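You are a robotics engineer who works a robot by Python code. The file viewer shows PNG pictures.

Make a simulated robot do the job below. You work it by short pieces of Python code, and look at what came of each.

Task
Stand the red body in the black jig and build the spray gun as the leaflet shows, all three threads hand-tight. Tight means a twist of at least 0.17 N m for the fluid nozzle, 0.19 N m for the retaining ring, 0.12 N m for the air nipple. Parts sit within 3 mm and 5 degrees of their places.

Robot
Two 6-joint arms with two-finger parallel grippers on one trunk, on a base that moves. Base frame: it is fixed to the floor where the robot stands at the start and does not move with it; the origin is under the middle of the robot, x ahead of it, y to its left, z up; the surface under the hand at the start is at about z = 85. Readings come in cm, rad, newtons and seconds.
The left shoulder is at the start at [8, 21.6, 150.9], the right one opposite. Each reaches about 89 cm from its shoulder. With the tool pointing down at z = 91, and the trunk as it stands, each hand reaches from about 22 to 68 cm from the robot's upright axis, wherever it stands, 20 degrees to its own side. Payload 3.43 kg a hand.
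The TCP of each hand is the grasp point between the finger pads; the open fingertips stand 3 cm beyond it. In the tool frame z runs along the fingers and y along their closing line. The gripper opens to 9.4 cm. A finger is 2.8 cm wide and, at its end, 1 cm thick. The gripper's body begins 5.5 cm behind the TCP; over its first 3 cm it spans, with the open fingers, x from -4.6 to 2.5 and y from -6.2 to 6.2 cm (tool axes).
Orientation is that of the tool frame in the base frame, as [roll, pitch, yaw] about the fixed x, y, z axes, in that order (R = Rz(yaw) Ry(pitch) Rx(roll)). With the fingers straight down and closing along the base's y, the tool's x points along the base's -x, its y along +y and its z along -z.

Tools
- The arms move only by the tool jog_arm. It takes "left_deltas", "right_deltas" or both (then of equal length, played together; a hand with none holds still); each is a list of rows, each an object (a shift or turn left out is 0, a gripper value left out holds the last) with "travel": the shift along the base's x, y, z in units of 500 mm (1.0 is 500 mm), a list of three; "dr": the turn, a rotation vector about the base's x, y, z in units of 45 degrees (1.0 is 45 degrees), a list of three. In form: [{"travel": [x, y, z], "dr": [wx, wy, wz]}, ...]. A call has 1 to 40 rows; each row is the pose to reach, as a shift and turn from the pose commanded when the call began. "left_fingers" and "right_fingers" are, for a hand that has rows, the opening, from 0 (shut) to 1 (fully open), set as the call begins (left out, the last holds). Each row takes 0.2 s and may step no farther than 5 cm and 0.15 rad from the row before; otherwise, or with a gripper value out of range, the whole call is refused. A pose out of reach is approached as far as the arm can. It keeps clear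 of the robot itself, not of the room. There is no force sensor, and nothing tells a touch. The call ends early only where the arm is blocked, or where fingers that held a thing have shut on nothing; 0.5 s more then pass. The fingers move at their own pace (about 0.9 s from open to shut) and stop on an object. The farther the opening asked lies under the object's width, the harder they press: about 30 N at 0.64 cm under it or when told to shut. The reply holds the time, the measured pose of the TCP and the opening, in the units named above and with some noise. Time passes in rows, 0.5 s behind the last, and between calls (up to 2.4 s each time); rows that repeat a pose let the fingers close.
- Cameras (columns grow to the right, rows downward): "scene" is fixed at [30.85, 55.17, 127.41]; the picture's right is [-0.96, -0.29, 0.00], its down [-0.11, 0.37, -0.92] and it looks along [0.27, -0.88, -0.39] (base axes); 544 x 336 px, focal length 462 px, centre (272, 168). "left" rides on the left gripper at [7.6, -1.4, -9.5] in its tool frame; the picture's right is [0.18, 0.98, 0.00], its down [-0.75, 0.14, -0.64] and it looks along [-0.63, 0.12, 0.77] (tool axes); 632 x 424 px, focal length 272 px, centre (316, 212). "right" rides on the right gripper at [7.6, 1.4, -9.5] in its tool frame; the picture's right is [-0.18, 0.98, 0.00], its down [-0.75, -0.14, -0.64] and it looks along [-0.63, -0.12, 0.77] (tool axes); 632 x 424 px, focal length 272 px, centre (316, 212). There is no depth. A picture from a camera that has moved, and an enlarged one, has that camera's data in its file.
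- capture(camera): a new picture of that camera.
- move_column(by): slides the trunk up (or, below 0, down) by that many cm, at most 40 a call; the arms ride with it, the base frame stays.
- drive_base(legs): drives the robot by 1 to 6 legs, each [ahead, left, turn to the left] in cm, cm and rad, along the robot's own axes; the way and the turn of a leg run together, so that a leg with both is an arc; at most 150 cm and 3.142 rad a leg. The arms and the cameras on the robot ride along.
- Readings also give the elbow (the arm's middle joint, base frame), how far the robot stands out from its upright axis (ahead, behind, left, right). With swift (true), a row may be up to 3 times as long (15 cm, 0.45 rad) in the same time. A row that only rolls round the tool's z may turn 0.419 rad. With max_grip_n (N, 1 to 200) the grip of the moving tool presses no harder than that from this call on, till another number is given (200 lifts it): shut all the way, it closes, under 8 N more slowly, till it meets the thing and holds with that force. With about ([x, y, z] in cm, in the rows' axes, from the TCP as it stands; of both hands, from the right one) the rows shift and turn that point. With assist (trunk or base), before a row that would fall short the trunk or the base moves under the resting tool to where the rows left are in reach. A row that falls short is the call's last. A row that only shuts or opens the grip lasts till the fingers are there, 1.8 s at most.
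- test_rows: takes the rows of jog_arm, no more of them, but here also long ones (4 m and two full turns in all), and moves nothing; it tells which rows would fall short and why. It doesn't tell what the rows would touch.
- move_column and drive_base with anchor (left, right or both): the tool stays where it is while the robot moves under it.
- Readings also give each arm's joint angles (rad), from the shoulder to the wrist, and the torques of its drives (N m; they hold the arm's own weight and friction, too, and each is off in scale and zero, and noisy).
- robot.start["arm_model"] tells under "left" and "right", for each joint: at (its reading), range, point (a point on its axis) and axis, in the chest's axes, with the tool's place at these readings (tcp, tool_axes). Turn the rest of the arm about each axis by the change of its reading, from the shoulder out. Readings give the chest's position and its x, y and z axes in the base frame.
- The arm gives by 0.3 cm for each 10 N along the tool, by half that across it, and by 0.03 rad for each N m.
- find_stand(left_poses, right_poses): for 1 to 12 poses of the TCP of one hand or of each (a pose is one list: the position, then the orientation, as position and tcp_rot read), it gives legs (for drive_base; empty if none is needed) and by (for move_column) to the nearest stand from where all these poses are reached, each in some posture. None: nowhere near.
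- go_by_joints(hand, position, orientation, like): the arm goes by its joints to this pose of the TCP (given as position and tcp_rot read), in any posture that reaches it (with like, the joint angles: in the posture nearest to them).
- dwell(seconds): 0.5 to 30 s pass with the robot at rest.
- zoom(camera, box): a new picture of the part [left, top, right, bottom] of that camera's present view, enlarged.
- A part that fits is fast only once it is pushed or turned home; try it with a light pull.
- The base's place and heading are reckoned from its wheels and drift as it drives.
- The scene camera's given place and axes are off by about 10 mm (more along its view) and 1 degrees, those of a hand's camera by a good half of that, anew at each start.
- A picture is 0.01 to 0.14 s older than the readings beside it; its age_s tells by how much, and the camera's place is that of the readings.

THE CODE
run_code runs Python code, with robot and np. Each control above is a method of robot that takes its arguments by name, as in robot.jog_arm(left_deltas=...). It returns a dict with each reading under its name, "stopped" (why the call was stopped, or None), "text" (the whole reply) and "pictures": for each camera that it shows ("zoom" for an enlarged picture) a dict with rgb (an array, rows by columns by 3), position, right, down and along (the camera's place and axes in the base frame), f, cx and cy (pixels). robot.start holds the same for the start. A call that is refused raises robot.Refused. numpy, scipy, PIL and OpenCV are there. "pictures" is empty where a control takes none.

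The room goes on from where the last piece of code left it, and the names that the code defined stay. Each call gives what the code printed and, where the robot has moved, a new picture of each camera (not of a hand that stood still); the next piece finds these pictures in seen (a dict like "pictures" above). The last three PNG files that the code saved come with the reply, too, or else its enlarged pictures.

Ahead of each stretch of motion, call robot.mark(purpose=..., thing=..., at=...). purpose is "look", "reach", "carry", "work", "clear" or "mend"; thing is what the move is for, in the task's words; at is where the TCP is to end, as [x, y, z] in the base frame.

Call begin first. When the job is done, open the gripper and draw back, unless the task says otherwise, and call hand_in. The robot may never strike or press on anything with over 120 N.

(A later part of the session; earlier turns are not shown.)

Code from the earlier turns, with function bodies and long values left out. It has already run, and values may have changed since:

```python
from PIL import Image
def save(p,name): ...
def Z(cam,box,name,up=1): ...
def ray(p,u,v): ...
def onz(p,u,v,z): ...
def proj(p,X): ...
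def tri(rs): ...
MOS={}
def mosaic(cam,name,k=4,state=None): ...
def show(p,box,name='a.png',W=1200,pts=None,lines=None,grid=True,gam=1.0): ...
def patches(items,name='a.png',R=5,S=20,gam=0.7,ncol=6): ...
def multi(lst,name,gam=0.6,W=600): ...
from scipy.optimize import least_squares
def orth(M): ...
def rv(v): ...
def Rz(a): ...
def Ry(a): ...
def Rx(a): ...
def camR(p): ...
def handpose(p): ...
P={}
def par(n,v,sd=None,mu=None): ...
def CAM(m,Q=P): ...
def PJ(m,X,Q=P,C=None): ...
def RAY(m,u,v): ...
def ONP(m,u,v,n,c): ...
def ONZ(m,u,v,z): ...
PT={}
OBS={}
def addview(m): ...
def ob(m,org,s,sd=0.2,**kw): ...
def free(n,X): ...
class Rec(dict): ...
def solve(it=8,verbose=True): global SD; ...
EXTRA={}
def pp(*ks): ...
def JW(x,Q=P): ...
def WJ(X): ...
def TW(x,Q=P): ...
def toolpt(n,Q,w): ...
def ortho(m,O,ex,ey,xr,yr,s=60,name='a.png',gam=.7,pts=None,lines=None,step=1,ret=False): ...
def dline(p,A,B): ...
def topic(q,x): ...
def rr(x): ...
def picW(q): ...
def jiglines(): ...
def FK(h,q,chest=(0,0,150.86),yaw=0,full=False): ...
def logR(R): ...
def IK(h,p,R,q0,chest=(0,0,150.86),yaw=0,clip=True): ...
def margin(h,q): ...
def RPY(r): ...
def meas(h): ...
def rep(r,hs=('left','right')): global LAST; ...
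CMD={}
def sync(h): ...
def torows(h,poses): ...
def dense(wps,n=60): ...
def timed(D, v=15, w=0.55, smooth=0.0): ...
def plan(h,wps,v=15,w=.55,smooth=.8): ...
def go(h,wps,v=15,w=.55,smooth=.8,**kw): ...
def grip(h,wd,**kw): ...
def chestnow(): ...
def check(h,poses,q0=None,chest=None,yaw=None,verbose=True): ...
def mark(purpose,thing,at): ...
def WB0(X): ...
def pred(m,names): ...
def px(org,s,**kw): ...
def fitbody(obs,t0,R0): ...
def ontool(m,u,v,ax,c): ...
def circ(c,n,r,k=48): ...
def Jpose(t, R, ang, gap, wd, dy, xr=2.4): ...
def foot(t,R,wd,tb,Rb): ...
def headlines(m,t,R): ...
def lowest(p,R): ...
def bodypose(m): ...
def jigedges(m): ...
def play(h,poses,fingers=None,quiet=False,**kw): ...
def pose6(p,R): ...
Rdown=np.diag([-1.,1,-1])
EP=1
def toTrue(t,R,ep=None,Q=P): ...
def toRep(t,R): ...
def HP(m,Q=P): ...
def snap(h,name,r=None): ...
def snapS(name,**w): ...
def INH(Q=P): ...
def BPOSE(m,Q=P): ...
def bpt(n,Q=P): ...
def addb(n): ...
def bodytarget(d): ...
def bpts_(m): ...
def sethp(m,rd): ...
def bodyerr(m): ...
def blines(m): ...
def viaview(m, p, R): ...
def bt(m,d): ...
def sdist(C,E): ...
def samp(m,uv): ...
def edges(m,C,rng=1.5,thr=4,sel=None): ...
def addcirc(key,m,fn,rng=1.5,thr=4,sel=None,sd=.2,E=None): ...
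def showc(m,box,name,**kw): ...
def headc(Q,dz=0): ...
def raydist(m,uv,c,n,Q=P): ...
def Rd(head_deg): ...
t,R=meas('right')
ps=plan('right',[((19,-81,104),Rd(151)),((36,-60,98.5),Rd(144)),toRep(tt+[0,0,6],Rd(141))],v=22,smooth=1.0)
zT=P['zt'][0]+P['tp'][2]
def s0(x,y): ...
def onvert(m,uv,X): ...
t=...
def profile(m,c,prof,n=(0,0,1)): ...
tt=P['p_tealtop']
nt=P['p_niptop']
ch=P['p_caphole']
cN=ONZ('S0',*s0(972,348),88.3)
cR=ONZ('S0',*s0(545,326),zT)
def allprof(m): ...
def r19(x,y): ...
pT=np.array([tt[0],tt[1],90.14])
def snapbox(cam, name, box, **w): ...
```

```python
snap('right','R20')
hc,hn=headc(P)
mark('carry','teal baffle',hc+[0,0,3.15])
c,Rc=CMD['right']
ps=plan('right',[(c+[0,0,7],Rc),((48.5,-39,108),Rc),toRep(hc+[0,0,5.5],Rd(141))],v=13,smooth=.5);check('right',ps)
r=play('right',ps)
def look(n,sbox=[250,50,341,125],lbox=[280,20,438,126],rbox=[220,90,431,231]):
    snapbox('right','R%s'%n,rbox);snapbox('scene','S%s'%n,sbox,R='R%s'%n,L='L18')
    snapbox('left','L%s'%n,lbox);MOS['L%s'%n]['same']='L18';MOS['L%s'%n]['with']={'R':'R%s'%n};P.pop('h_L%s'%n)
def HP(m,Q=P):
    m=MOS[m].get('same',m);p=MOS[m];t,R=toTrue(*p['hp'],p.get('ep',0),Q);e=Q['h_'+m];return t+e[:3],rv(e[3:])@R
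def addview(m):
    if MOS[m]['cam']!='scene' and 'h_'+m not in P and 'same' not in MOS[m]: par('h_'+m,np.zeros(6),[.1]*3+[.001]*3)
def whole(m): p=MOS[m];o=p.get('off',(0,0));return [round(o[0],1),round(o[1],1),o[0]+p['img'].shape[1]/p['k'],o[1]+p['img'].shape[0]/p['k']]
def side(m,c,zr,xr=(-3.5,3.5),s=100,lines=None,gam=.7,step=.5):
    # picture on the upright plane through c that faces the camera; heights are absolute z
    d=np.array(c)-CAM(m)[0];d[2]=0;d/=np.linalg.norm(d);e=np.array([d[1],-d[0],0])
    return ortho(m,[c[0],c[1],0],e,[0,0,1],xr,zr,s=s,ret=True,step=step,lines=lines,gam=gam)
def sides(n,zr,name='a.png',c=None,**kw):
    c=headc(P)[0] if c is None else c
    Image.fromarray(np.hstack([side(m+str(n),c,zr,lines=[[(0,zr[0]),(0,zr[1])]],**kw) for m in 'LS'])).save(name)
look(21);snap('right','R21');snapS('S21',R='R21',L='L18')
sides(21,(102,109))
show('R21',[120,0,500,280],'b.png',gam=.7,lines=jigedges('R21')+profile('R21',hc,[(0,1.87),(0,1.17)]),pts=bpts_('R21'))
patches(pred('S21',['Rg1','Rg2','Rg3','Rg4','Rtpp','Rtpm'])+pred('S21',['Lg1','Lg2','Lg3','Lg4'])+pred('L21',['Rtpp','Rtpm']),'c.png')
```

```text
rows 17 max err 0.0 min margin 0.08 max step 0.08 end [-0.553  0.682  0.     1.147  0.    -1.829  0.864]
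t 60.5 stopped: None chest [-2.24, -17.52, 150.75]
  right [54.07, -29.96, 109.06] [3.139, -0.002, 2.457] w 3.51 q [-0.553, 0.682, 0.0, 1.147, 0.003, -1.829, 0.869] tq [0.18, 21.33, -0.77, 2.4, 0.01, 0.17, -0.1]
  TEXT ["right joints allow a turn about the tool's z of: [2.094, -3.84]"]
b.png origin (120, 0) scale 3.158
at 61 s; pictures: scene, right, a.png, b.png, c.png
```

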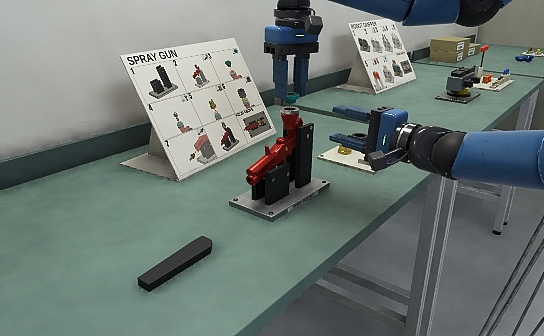

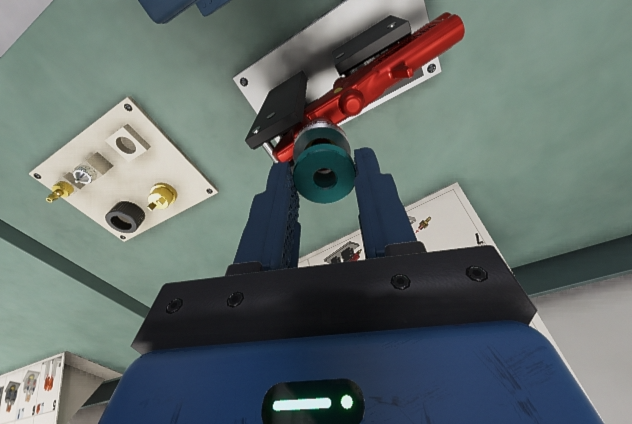

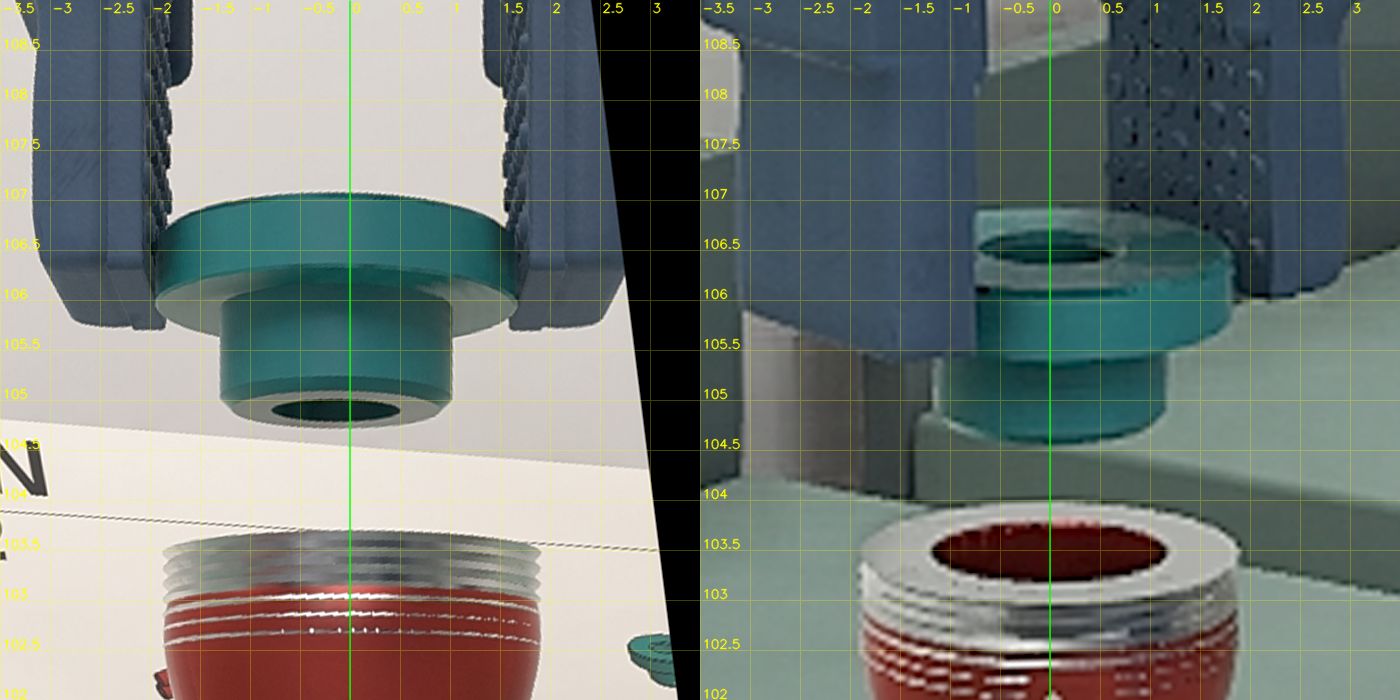

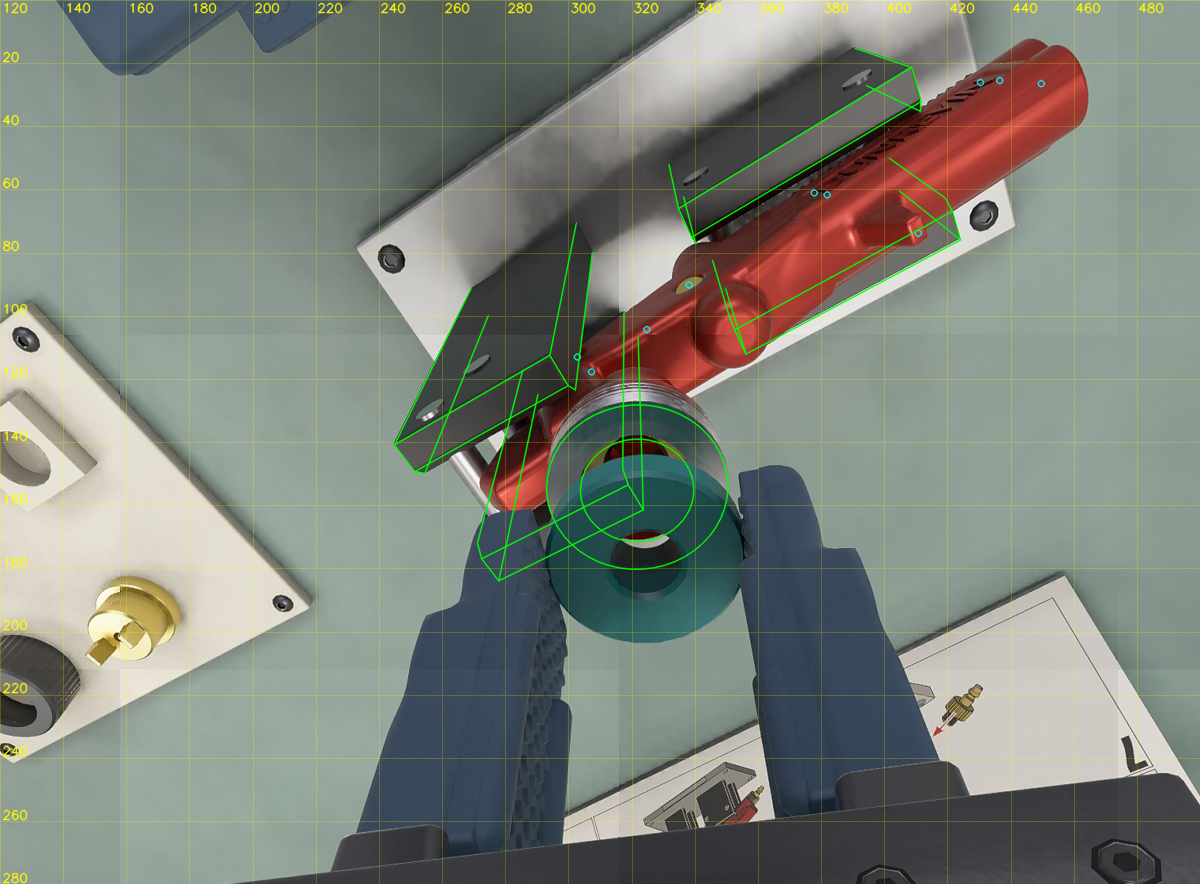

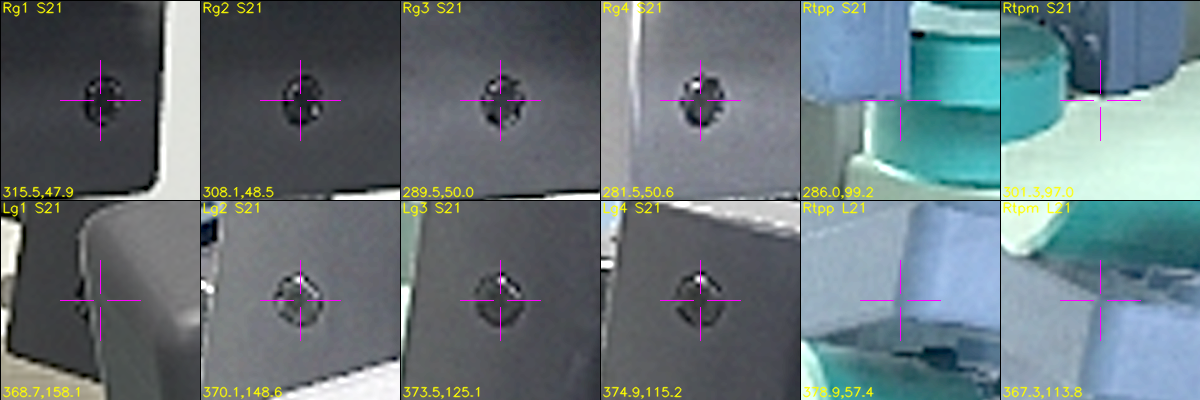

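```python
ob('R21',(120,0),3.158,sd=.3,jspm=(391,259),jsmp=(984,215),tsmm=(25,339),tsmp=(283,603),pin1n=(857,78),pin2n=(695,176),pin3n=(477,363),pin4n=(429,408),tn1to=(394,444),lf0to=(960,238))
for n in('Rg1','Rg2','Rg3','Rg4'): OBS[('S21',n)]=(PJ('S21',PT[n](P,'S21'))+[.12,0],.2)
for n in('Lg2','Lg3','Lg4'): OBS[('S21',n)]=(PJ('S21',PT[n](P,'S21')),.2)
solve();pp('h_R21','base1');hc,hn=headc(P);print(hc,hn)
def lat(m,c):
    d=np.array(c)-CAM(m)[0];d[2]=0;d/=np.linalg.norm(d);return np.array([d[1],-d[0]])
def off2(n,a,b): c=headc(P)[0];return np.linalg.solve(np.array([lat('L%s'%n,c),lat('S%s'%n,c)]),[a,b])
def fitc(m,c,n,r,rng=2,thr=3,sel=None,fixr=False):
    c=np.array(c,float)
    for g in(rng,min(rng,1.)):
        E=edges(m,PJ(m,circ(c,n,r,90)),g,thr,sel)
        s=least_squares(lambda x:sdist(PJ(m,circ(c+[x[0],x[1],0],n,r+(0 if fixr else x[2]),120)),E),np.zeros(3),loss='soft_l1',f_scale=.2);c=c+[s.x[0],s.x[1],0];r=r+(0 if fixr else s.x[2])
    print('fitc',m,c,round(r,3),len(E),np.sqrt(np.mean(s.fun**2)).round(2));return c,r
c1=ONZ('R21',324.4,178.8,106.63);print(c1-hc,off2(21,-.135,0),HP('R21')[0]-hc)
c2,_=fitc('R21',c1-[0,0,.05],[0,0,1],1.8,sel=lambda E:E[:,1]>185,fixr=True);print(c2-hc)
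show('R21',[285,110,365,210],'a.png',gam=.7,lines=profile('R21',hc,[(0,1.87),(0,1.17)])+profile('R21',c1,[(0,.73),(-.05,1.8),(-.66,1.8)]),grid=False)
```

```text
rms 0.7218797771848486 n 284
  big ('S0', 'jptmp') [-0.046 -0.557]
  big ('L1', 'ln0ti') [-0.036 -1.058]
  big ('L12', 'lf0to') [-0.004  0.765]
  big ('L18', 'jptpm') [0.846 0.227]
h_R21 [ 0.019 -0.045  0.003 -0.    -0.001 -0.   ] +- [0.047 0.044 0.039 0.001 0.001 0.001]
base1 [-0.111 -0.162 -0.   ] +- [0.062 0.084 0.001]
[ 53.674 -30.184 103.479] [-0.001 -0.009  1.   ]
[-0.03   0.194  3.151] [-0.057  0.221] [0.147 0.035 5.481]
fitc R21 [ 53.638 -29.964 106.58 ] 1.8 37 0.16
[-0.036  0.22   3.101]
a.png origin (285, 110) scale 10.0
at 61 s; pictures: a.png
```

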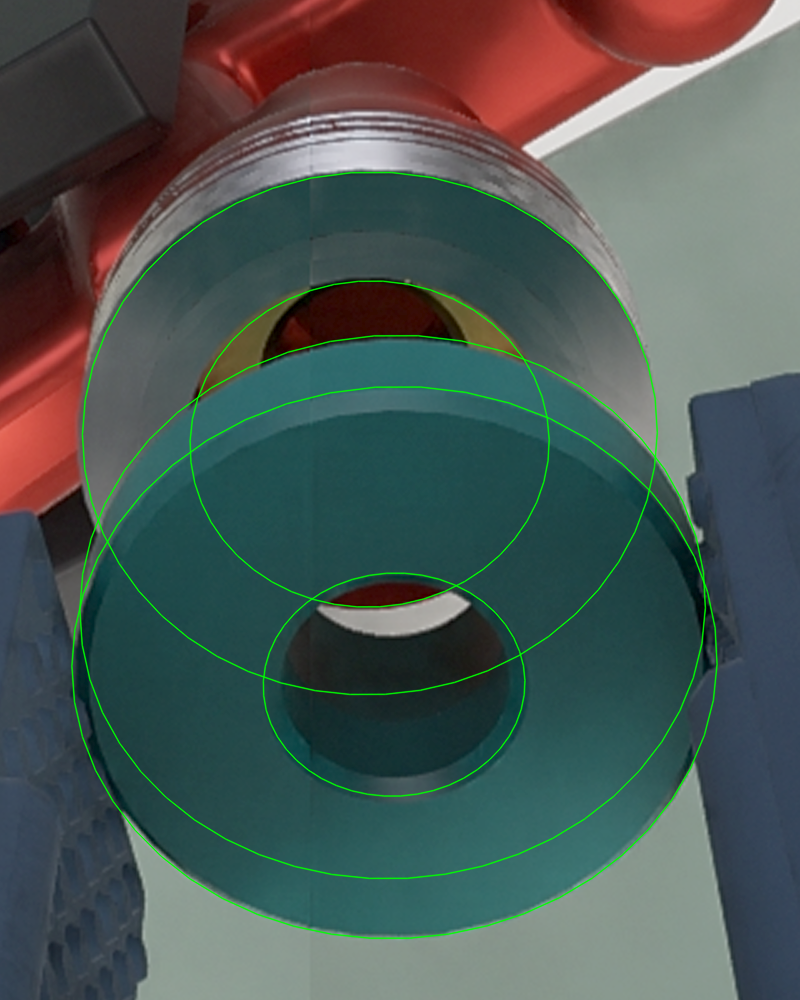

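```python
def rel(h,d,w=(0,0,0)): c,R=CMD[h];return c+np.array(d),rv(w)@R
r=go('right',[rel('right',[.04,-.21,-1.2])],v=3)
look(22);sides(22,(102,107),xr=(-2.5,2.5),s=140)
```

```text
t 61.8 stopped: None chest [-2.24, -17.54, 150.75]
  right [53.89, -30.09, 107.74] [3.139, -0.002, 2.457] w 3.51 q [-0.548, 0.674, 0.0, 1.122, 0.003, -1.796, 0.864] tq [0.67, 22.46, -0.71, 2.13, -0.05, 0.22, -0.13]
  TEXT ["right joints allow a turn about the tool's z of: [2.094, -3.84]"]
at 62 s; pictures: scene, right, a.png
```

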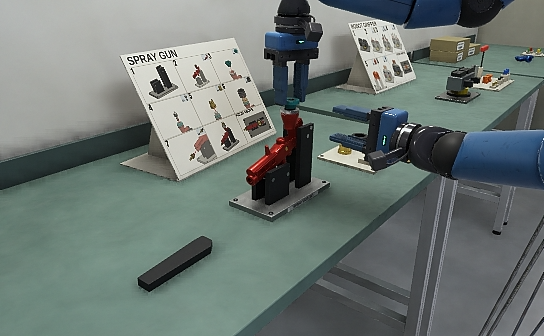

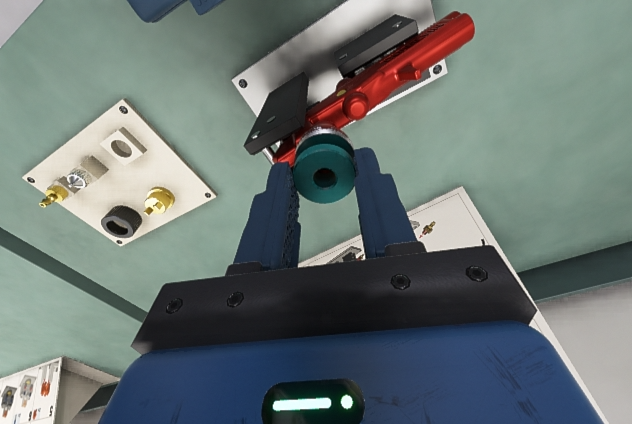

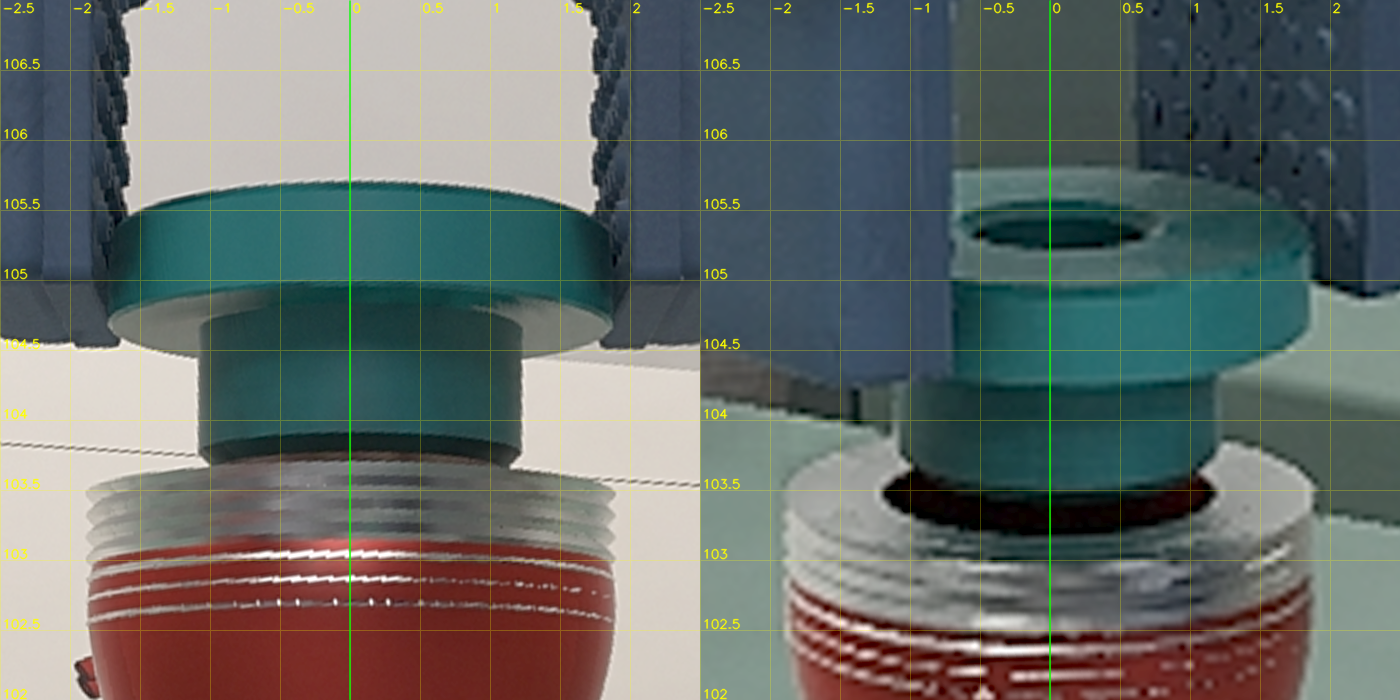

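```python
mark('work','teal baffle',rel('right',[0,0,-1.3])[0])
r=go('right',[rel('right',[.03,.04,-.15]),rel('right',[.03,.04,-1.33])],v=1.5,smooth=.1)
look(23);sides(23,(102,107),xr=(-2.5,2.5),s=140)
```

```text
t 63.3 stopped: None chest [-2.29, -17.52, 150.76]
  right [53.91, -30.07, 106.57] [3.139, -0.002, 2.457] w 3.51 q [-0.55, 0.674, 0.0, 1.086, 0.003, -1.759, 0.866] tq [-0.3, 20.47, -0.74, 1.64, -0.05, 0.6, -0.06]
  TEXT ["right joints allow a turn about the tool's z of: [2.094, -3.84]"]
at 63 s; pictures: scene, right, a.png
```

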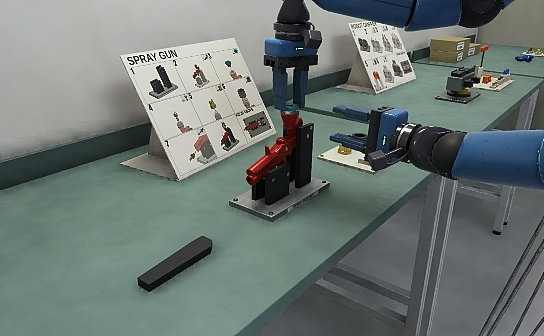

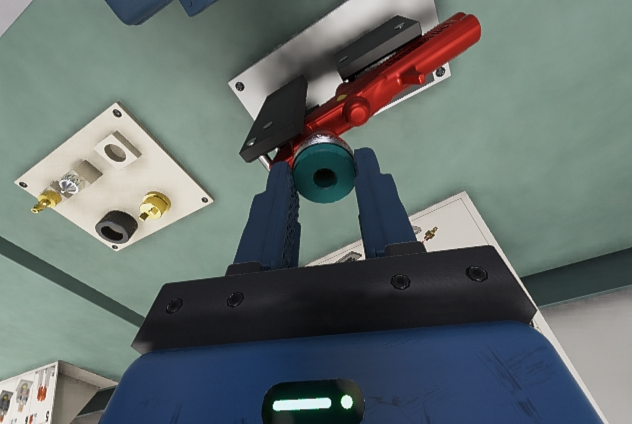

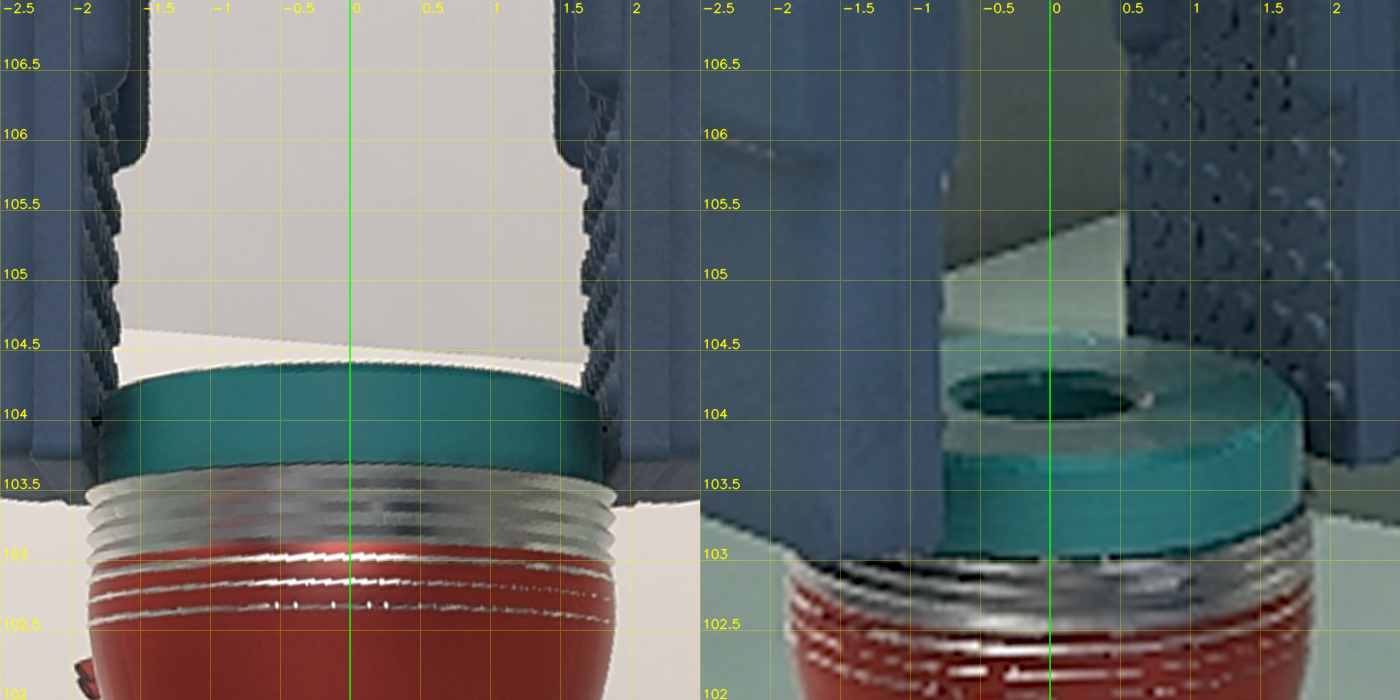

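```python
show('R20',[190,175,270,265],'a.png',gam=.8)
cN=np.array([36.65,-57.95,88.36])
mark('clear','teal baffle',rel('right',[0,0,2.5])[0])
grip('right',4.4)
mark('reach','fluid nozzle',cN+[0,0,3.2])
c,Rc=CMD['right']
ps=plan('right',[(c+[0,0,3],Rc),((46,-43,107),Rd(185)),toRep(cN+[0,0,7],Rd(249))],v=15,w=.68,smooth=.4);check('right',ps)
r=play('right',ps)
snap('right','R24')
show('R24',[180,60,480,280],'b.png',gam=.8,lines=profile('R24',cN,[(0,1.1),(1.05,1.1)]))
```

```text
a.png origin (190, 175) scale 11.111
t 64.1 stopped: None chest [-2.22, -17.55, 150.75]
  right [54.0, -30.21, 106.36] [3.141, -0.002, 2.457] w 4.37 q [-0.55, 0.674, 0.0, 1.082, 0.002, -1.756, 0.866] tq [0.18, 21.33, -0.61, 2.34, -0.05, 0.08, -0.13]
  TEXT ["right joints allow a turn about the tool's z of: [2.094, -3.84]"]
rows 18 max err 0.0 min margin 0.06 max step 0.18 end [ 0.045  0.204  0.     1.477  0.    -1.681 -1.618]
t 68.1 stopped: None chest [-2.24, -17.55, 150.75]
  right [36.76, -57.75, 95.35] [3.141, 0.001, -1.937] w 4.37 q [0.045, 0.202, 0.0, 1.482, 0.002, -1.684, -1.62] tq [-0.82, 13.37, -0.95, 2.56, -0.21, 0.14, -0.06]
  TEXT ["right joints allow a turn about the tool's z of: [4.538, -1.396]"]
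b.png origin (180, 60) scale 4.0
at 68 s; pictures: scene, right, a.png, b.png
```

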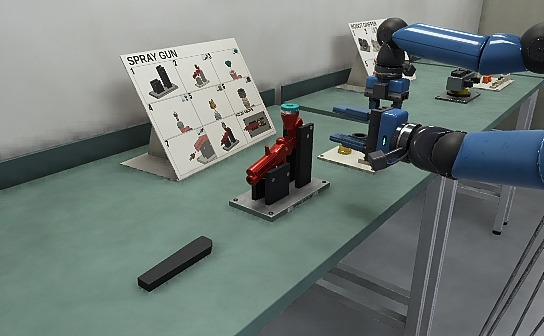

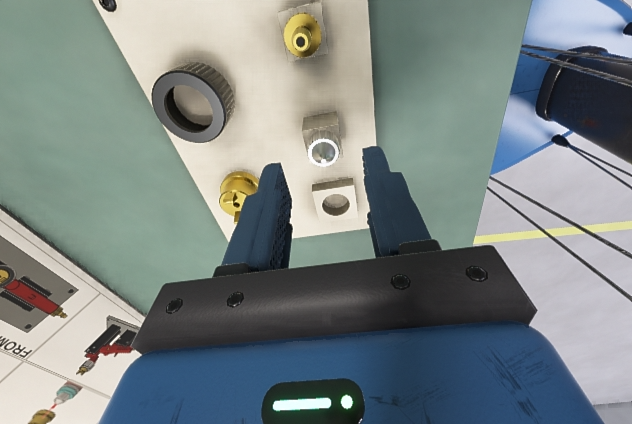

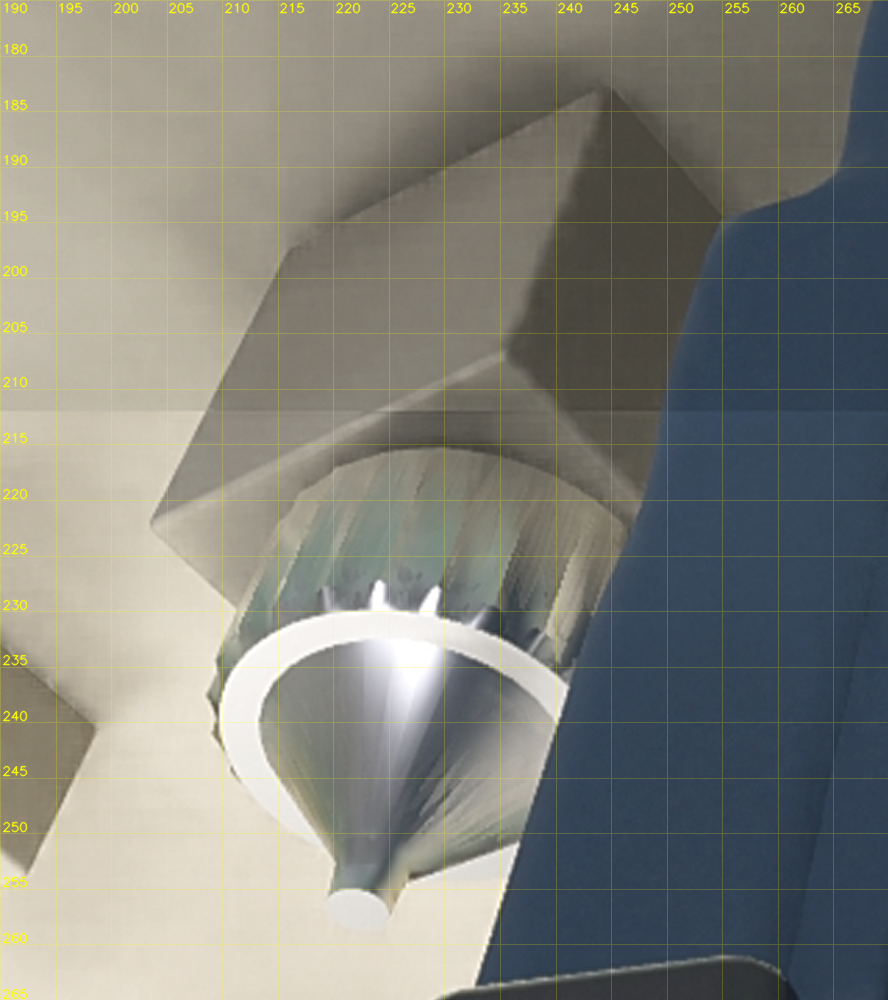

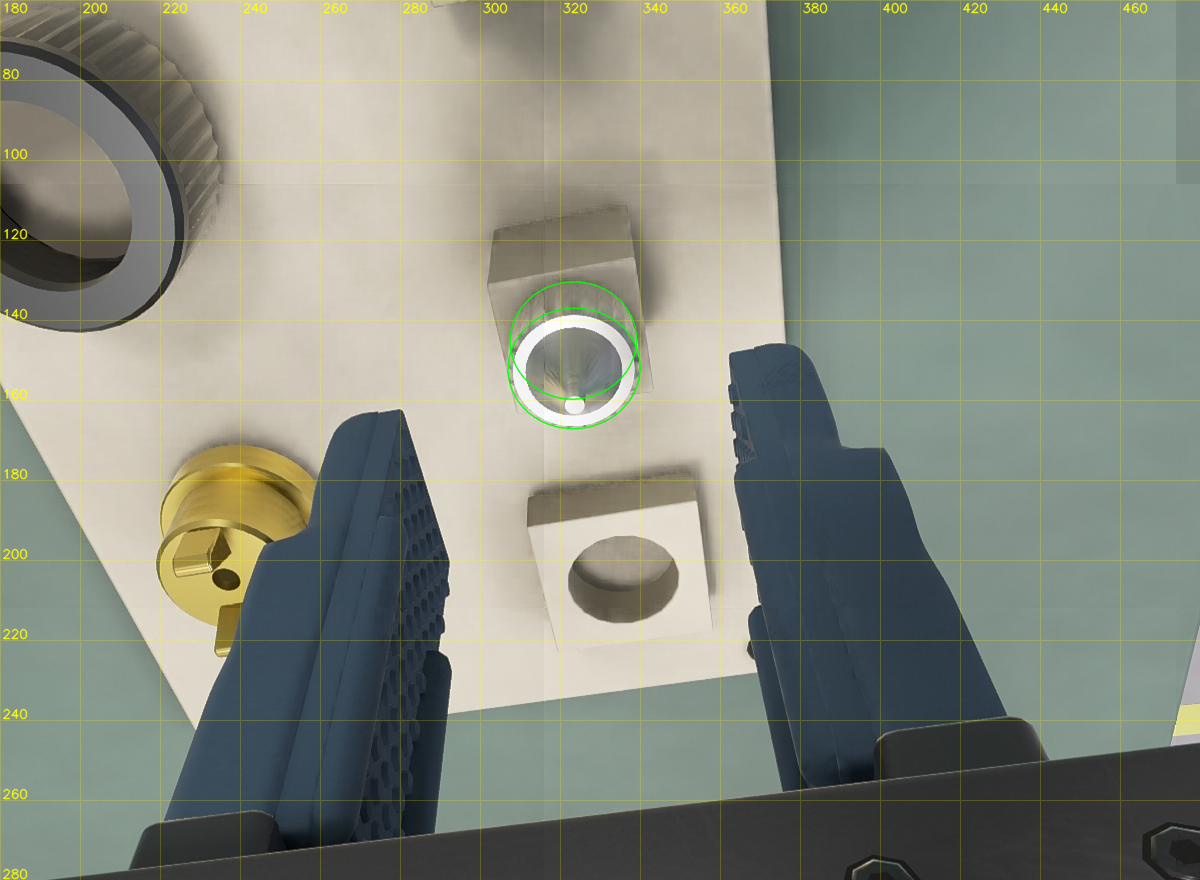

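```python
ob('R20',(190,175),11.111,noztip=(358,908));ob('R24',(180,60),4,noztip=(574.5,405),caphole=(226,579));ob('S0',(332,128),20,noztip=(989,187))
patches(pred('R20',['tsmm','tspm','niptop'])+pred('R24',['niptop','tspp'])+pred('R21',['niptop','tspm','caphole','tspp']),'a.png',R=8,S=14,ncol=5)
```

```text
at 68 s; pictures: a.png
```

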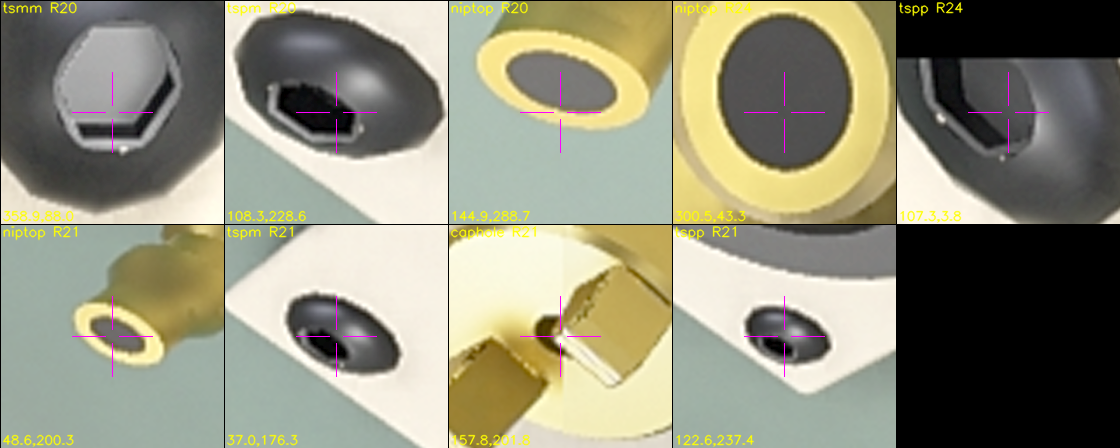

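```python
def nudge(m,S,sd=.2,**kw):
    for n,d in kw.items(): OBS[(m,n)]=(PJ(m,PT[n](P,m))+np.array(d)/S,sd)
nudge('R20',14,tspm=(1,-27),niptop=(2,-31));nudge('R24',14,niptop=(1,-19));nudge('R21',14,niptop=(6,-2),tspm=(7,-3),tspp=(4,-1))
solve();pp('c_right','f_right','h_R19','h_R20','h_R21','h_R24','p_noztip','p_niptop','p_caphole','p_tealtop','base1','gt','gs')
for m in('R19','R20','R21','R24'): print(m,HP(m)[0]-toTrue(*MOS[m]['cmd'])[0])
cN=np.r_[P['p_noztip'][:2],88.36]
r=go('right',[viaview('R24',cN+[0,0,3.25],Rd(249))],v=5,fingers=3.0)
snapbox('right','R25',[250,120,408,226])
show('R25',[280,135,370,215],'a.png',lines=profile('R25',cN,[(0,1.1),(1.15,1.02)]))
```

```text
rms 0.7122698844173478 n 294
  big ('S0', 'jptmp') [-0.048 -0.557]
  big ('L1', 'ln0ti') [-0.036 -1.058]
  big ('L12', 'lf0to') [-0.009  0.768]
  big ('L18', 'jptpm') [0.839 0.242]
c_right [-0.357  0.164 -1.263  0.011 -0.01  -0.001] +- [0.009 0.024 0.041 0.001 0.001 0.001]
f_right [-0.001 -0.002] +- [0.001 0.001]
h_R19 [ 0.01  -0.008  0.021  0.    -0.    -0.   ] +- [0.043 0.044 0.038 0.001 0.001 0.001]
h_R20 [ 0.048 -0.058  0.078 -0.    -0.     0.   ] +- [0.044 0.065 0.049 0.001 0.001 0.001]
h_R21 [ 0.008 -0.035  0.001 -0.    -0.001 -0.   ] +- [0.042 0.041 0.036 0.001 0.001 0.001]
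h_R24 [ 0.009  0.039  0.004  0.    -0.     0.   ] +- [0.047 0.055 0.06  0.001 0.001 0.001]
p_noztip [ 36.665 -57.963  90.662] +- [0.056 0.069 0.045]
p_niptop [ 34.339 -64.042  90.4  ] +- [0.058 0.072 0.041]
p_caphole [ 45.572 -57.088  88.177] +- [0.058 0.069 0.052]
p_tealtop [ 38.964 -51.884  87.648] +- [0.056 0.065 0.047]
base1 [-0.104 -0.185 -0.   ] +- [0.059 0.078 0.001]
gt [1.376 0.089 2.96 ] +- [0.006 0.011 0.034]
gs [ 2.484  2.159  3.934 -6.481] +- [0.018 0.006 0.009 0.035]
R19 [-0.015  0.219 -0.003]
R20 [ 0.081  0.098 -0.009]
R21 [ 0.13   0.056 -0.02 ]
R24 [-0.028  0.047 -0.013]
t 70.2 stopped: None chest [-2.26, -17.55, 150.75]
  right [36.91, -57.81, 91.65] [3.139, 0.001, -1.937] w 2.84 q [0.045, 0.213, 0.0, 1.347, 0.0, -1.562, -1.621] tq [-0.55, 14.16, -0.73, 1.98, -0.12, 0.02, -0.07]
  TEXT ["right joints allow a turn about the tool's z of: [4.538, -1.396]"]
a.png origin (280, 135) scale 12.5
at 70 s; pictures: scene, right, a.png
```

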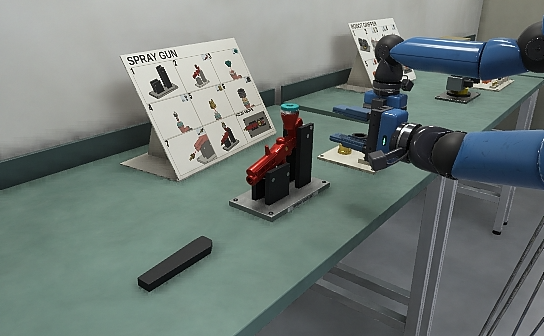

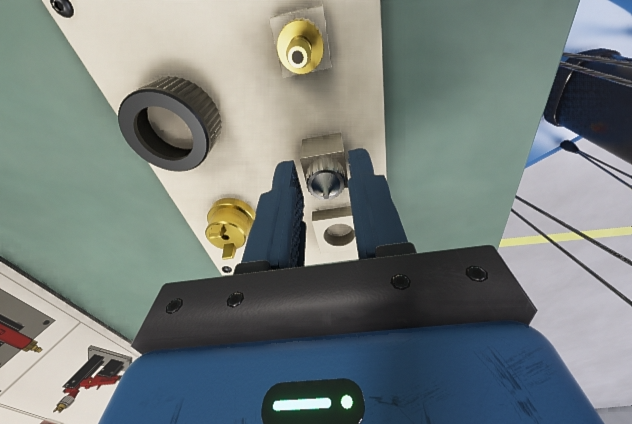

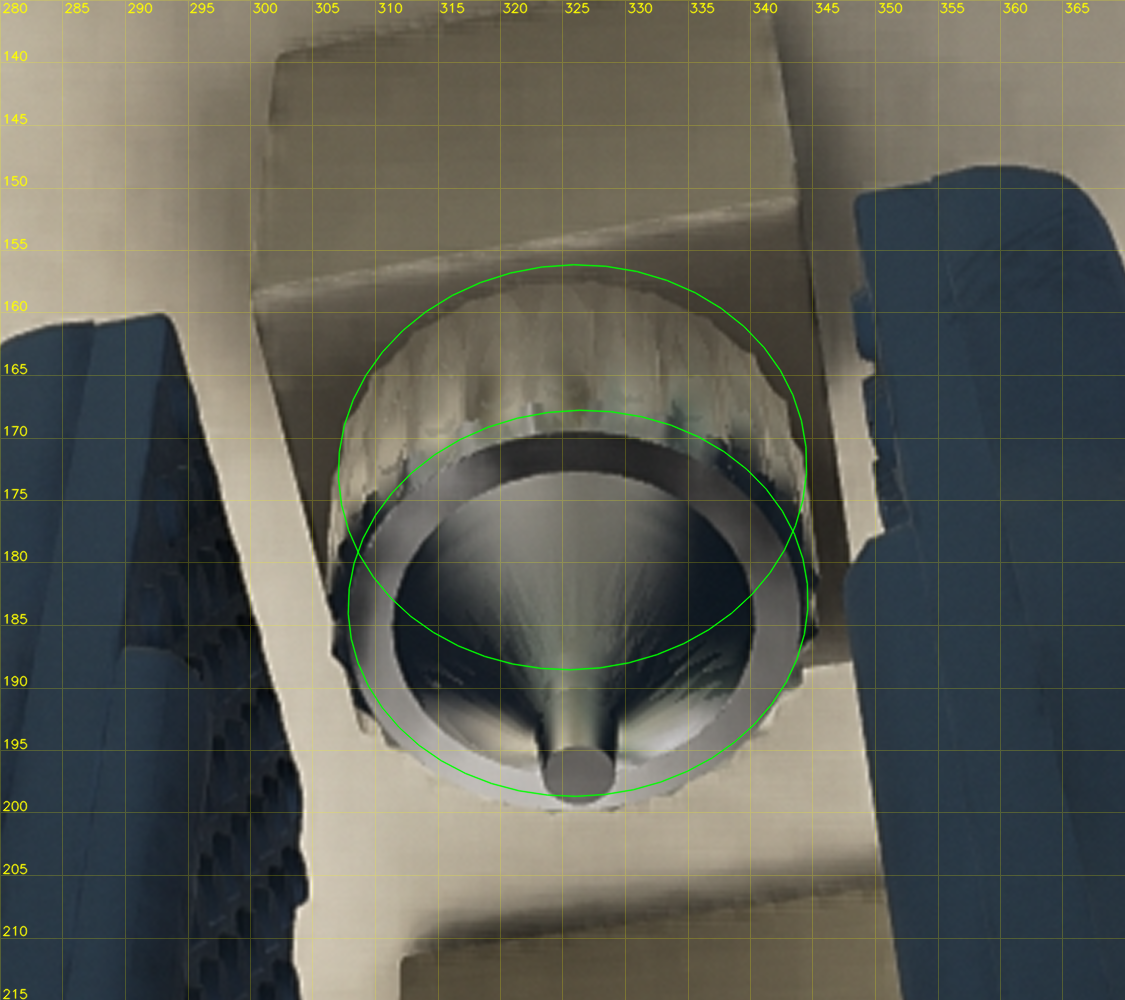

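```python
snap('right','R25')
ob('R25',(280,135),12.5,noztip=(579,775))
patches(pred('R25',['niptop','tspp','tsmp','caphole']),'a.png',R=9,S=14,ncol=4)
for z in(0.85,.95,1.05): print(ontool('R25',280+579/12.5,135+775/12.5,2,z))
```

```text
[0.038 0.05  0.85 ]
[-0.034  0.04   0.95 ]
[-0.107  0.029  1.05 ]
at 70 s; pictures: a.png
```

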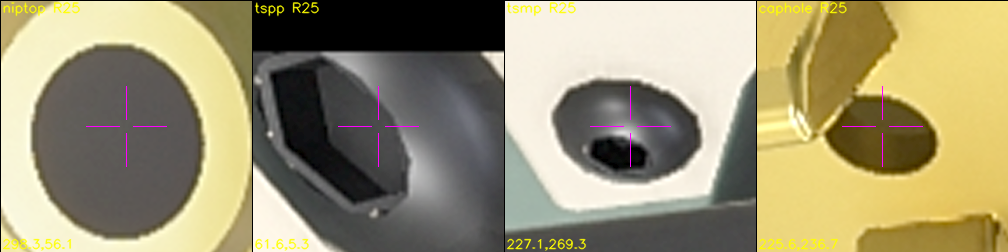

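```python
nudge('R25',14,niptop=(-9,15),tsmp=(-4,4),caphole=(-1,8));solve(verbose=False);t,R=HP('R25');print((P['p_noztip']-t)@R)
grip('right',0,max_grip_n=20)
hc,hn=headc(P);zB=hc[2]+.69
mark('carry','fluid nozzle',[hc[0],hc[1],zB+3.25])
c,Rc=CMD['right']
ps=plan('right',[(c+[0,0,4.5],Rc),((41,-50,104),Rd(285)),((49,-38,110.8),Rd(325)),toRep(np.array([hc[0]-.1,hc[1]-.05,110.8]),Rd(352))],v=13,w=.66,smooth=.4);check('right',ps)
r=play('right',ps)
look(26);sides(26,(103,110.5),xr=(-3,3),s=120)
```

```text
[0.005 0.046 0.901]
t 71.3 stopped: None chest [-2.26, -17.55, 150.75]
  right [36.93, -57.82, 91.62] [3.139, 0.002, -1.936] w 2.11 q [0.045, 0.215, 0.0, 1.344, 0.0, -1.562, -1.621] tq [0.03, 15.13, -0.84, 2.38, -0.07, 0.25, -0.08]
  TEXT ["right joints allow a turn about the tool's z of: [4.538, -1.396]"]
rows 19 max err 0.0 min margin 0.0 max step 0.09 end [-0.552  0.688  0.     1.193  0.    -1.881 -2.818]
t 75.5 stopped: None chest [-2.25, -17.55, 150.75]
  right [53.63, -30.02, 110.91] [3.137, 0.0, -0.139] w 2.07 q [-0.553, 0.684, 0.0, 1.204, -0.003, -1.888, -2.819] tq [0.7, 21.83, -0.94, 2.73, -0.06, 0.09, -0.05]
  TEXT ["right joints allow a turn about the tool's z of: [5.76, -0.175]"]
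at 75 s; pictures: scene, right, a.png
```

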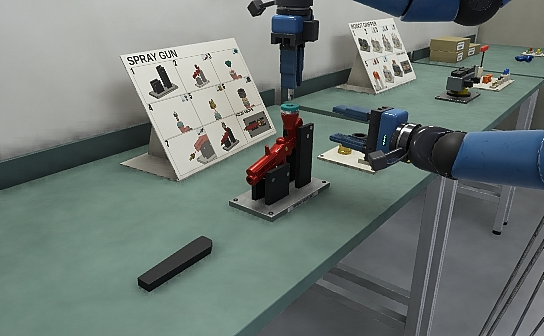

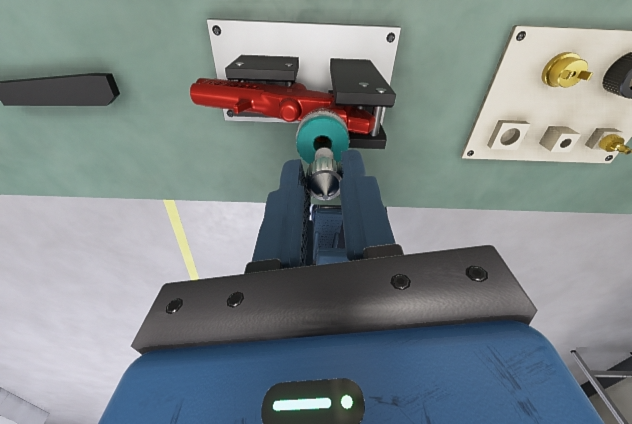

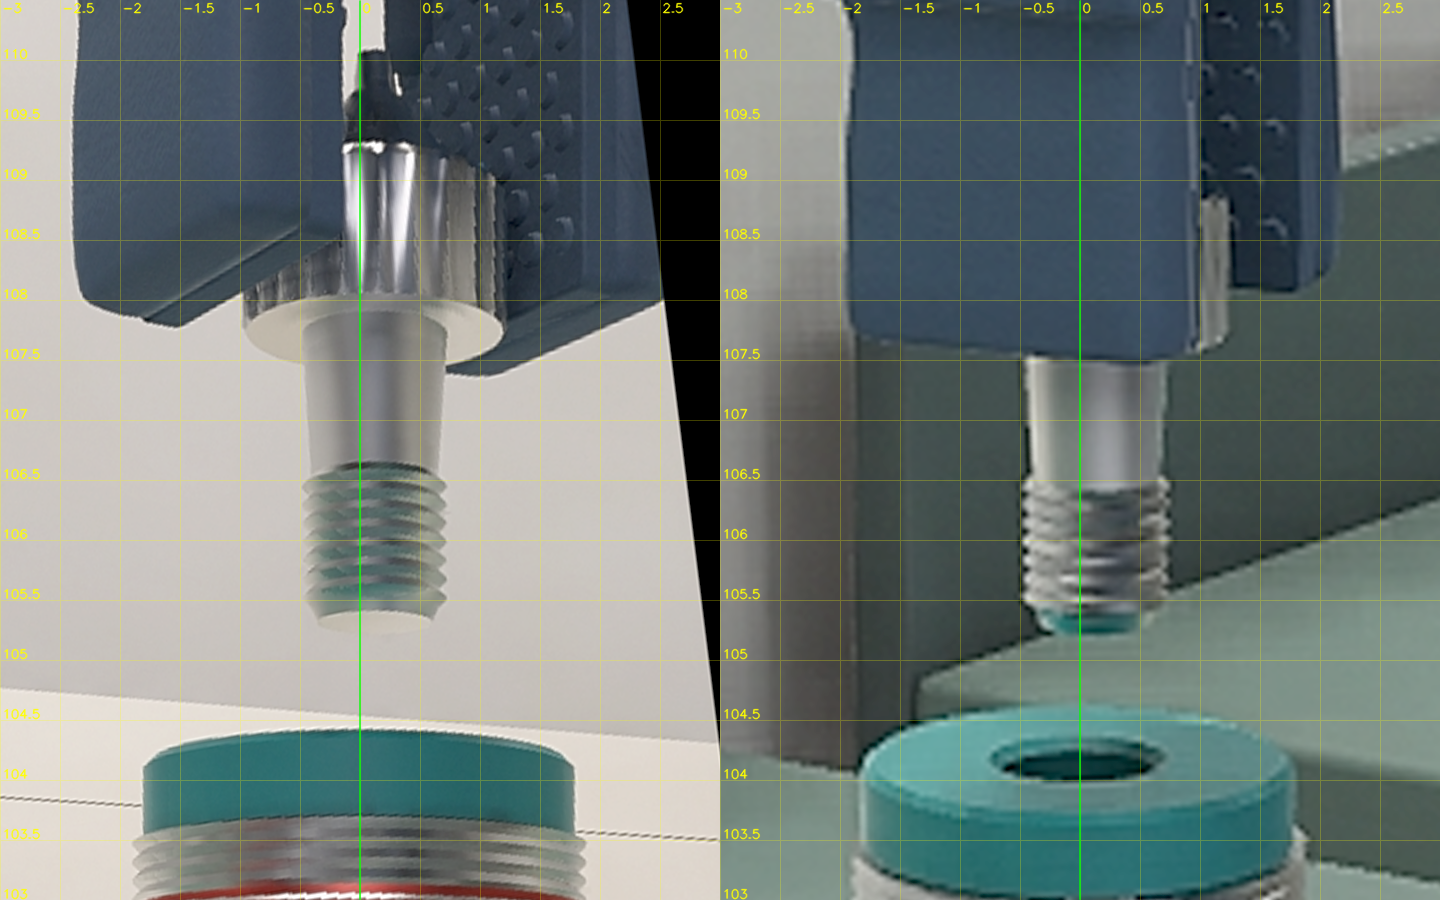

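```python
o=off2(26,.125,.14);print(o)
r=go('right',[rel('right',[-o[0]*.85,-o[1]*.85,-1.05])],v=3)
look(27);sides(27,(103,108),xr=(-2.5,2.5),s=140)
```

```text
[-0.13  -0.055]
t 76.5 stopped: None chest [-2.23, -17.53, 150.75]
  right [53.65, -30.02, 109.73] [3.137, 0.0, -0.141] w 2.07 q [-0.555, 0.681, 0.0, 1.173, -0.003, -1.855, -2.815] tq [0.51, 21.95, -0.84, 2.58, -0.06, 0.18, -0.14]
  TEXT ["right joints allow a turn about the tool's z of: [5.76, -0.175]"]
at 77 s; pictures: scene, right, a.png
```

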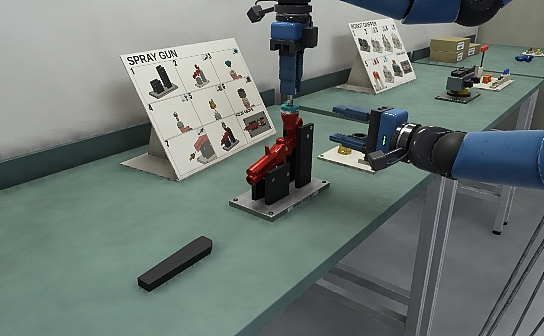

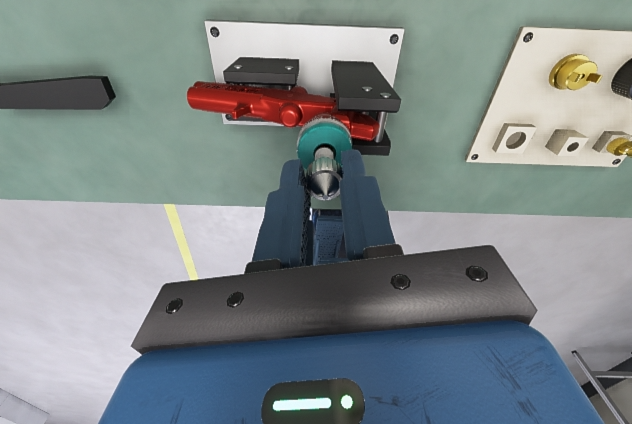

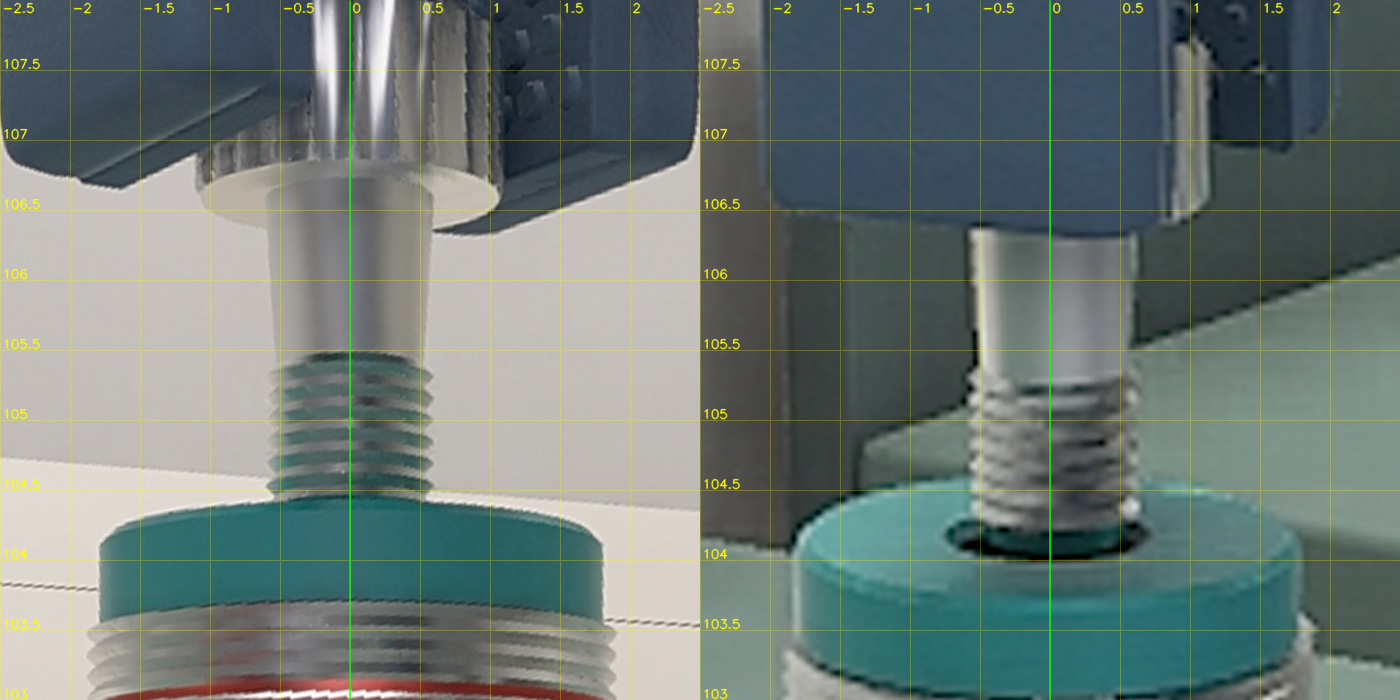

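```python
r=go('right',[rel('right',[.02,-.01,-2.05])],v=1.8)
look(28);sides(28,(103,107),xr=(-2.5,2.5),s=140,step=.25)
```

```text
t 78.4 stopped: None chest [-2.28, -17.56, 150.76]
  right [53.81, -29.96, 107.78] [3.139, 0.0, -0.141] w 2.07 q [-0.553, 0.675, 0.0, 1.121, -0.002, -1.798, -2.817] tq [-0.21, 20.83, -0.76, 1.35, -0.06, 0.39, -0.09]
  TEXT ["right joints allow a turn about the tool's z of: [5.76, -0.175]"]
at 78 s; pictures: scene, right, a.png
```

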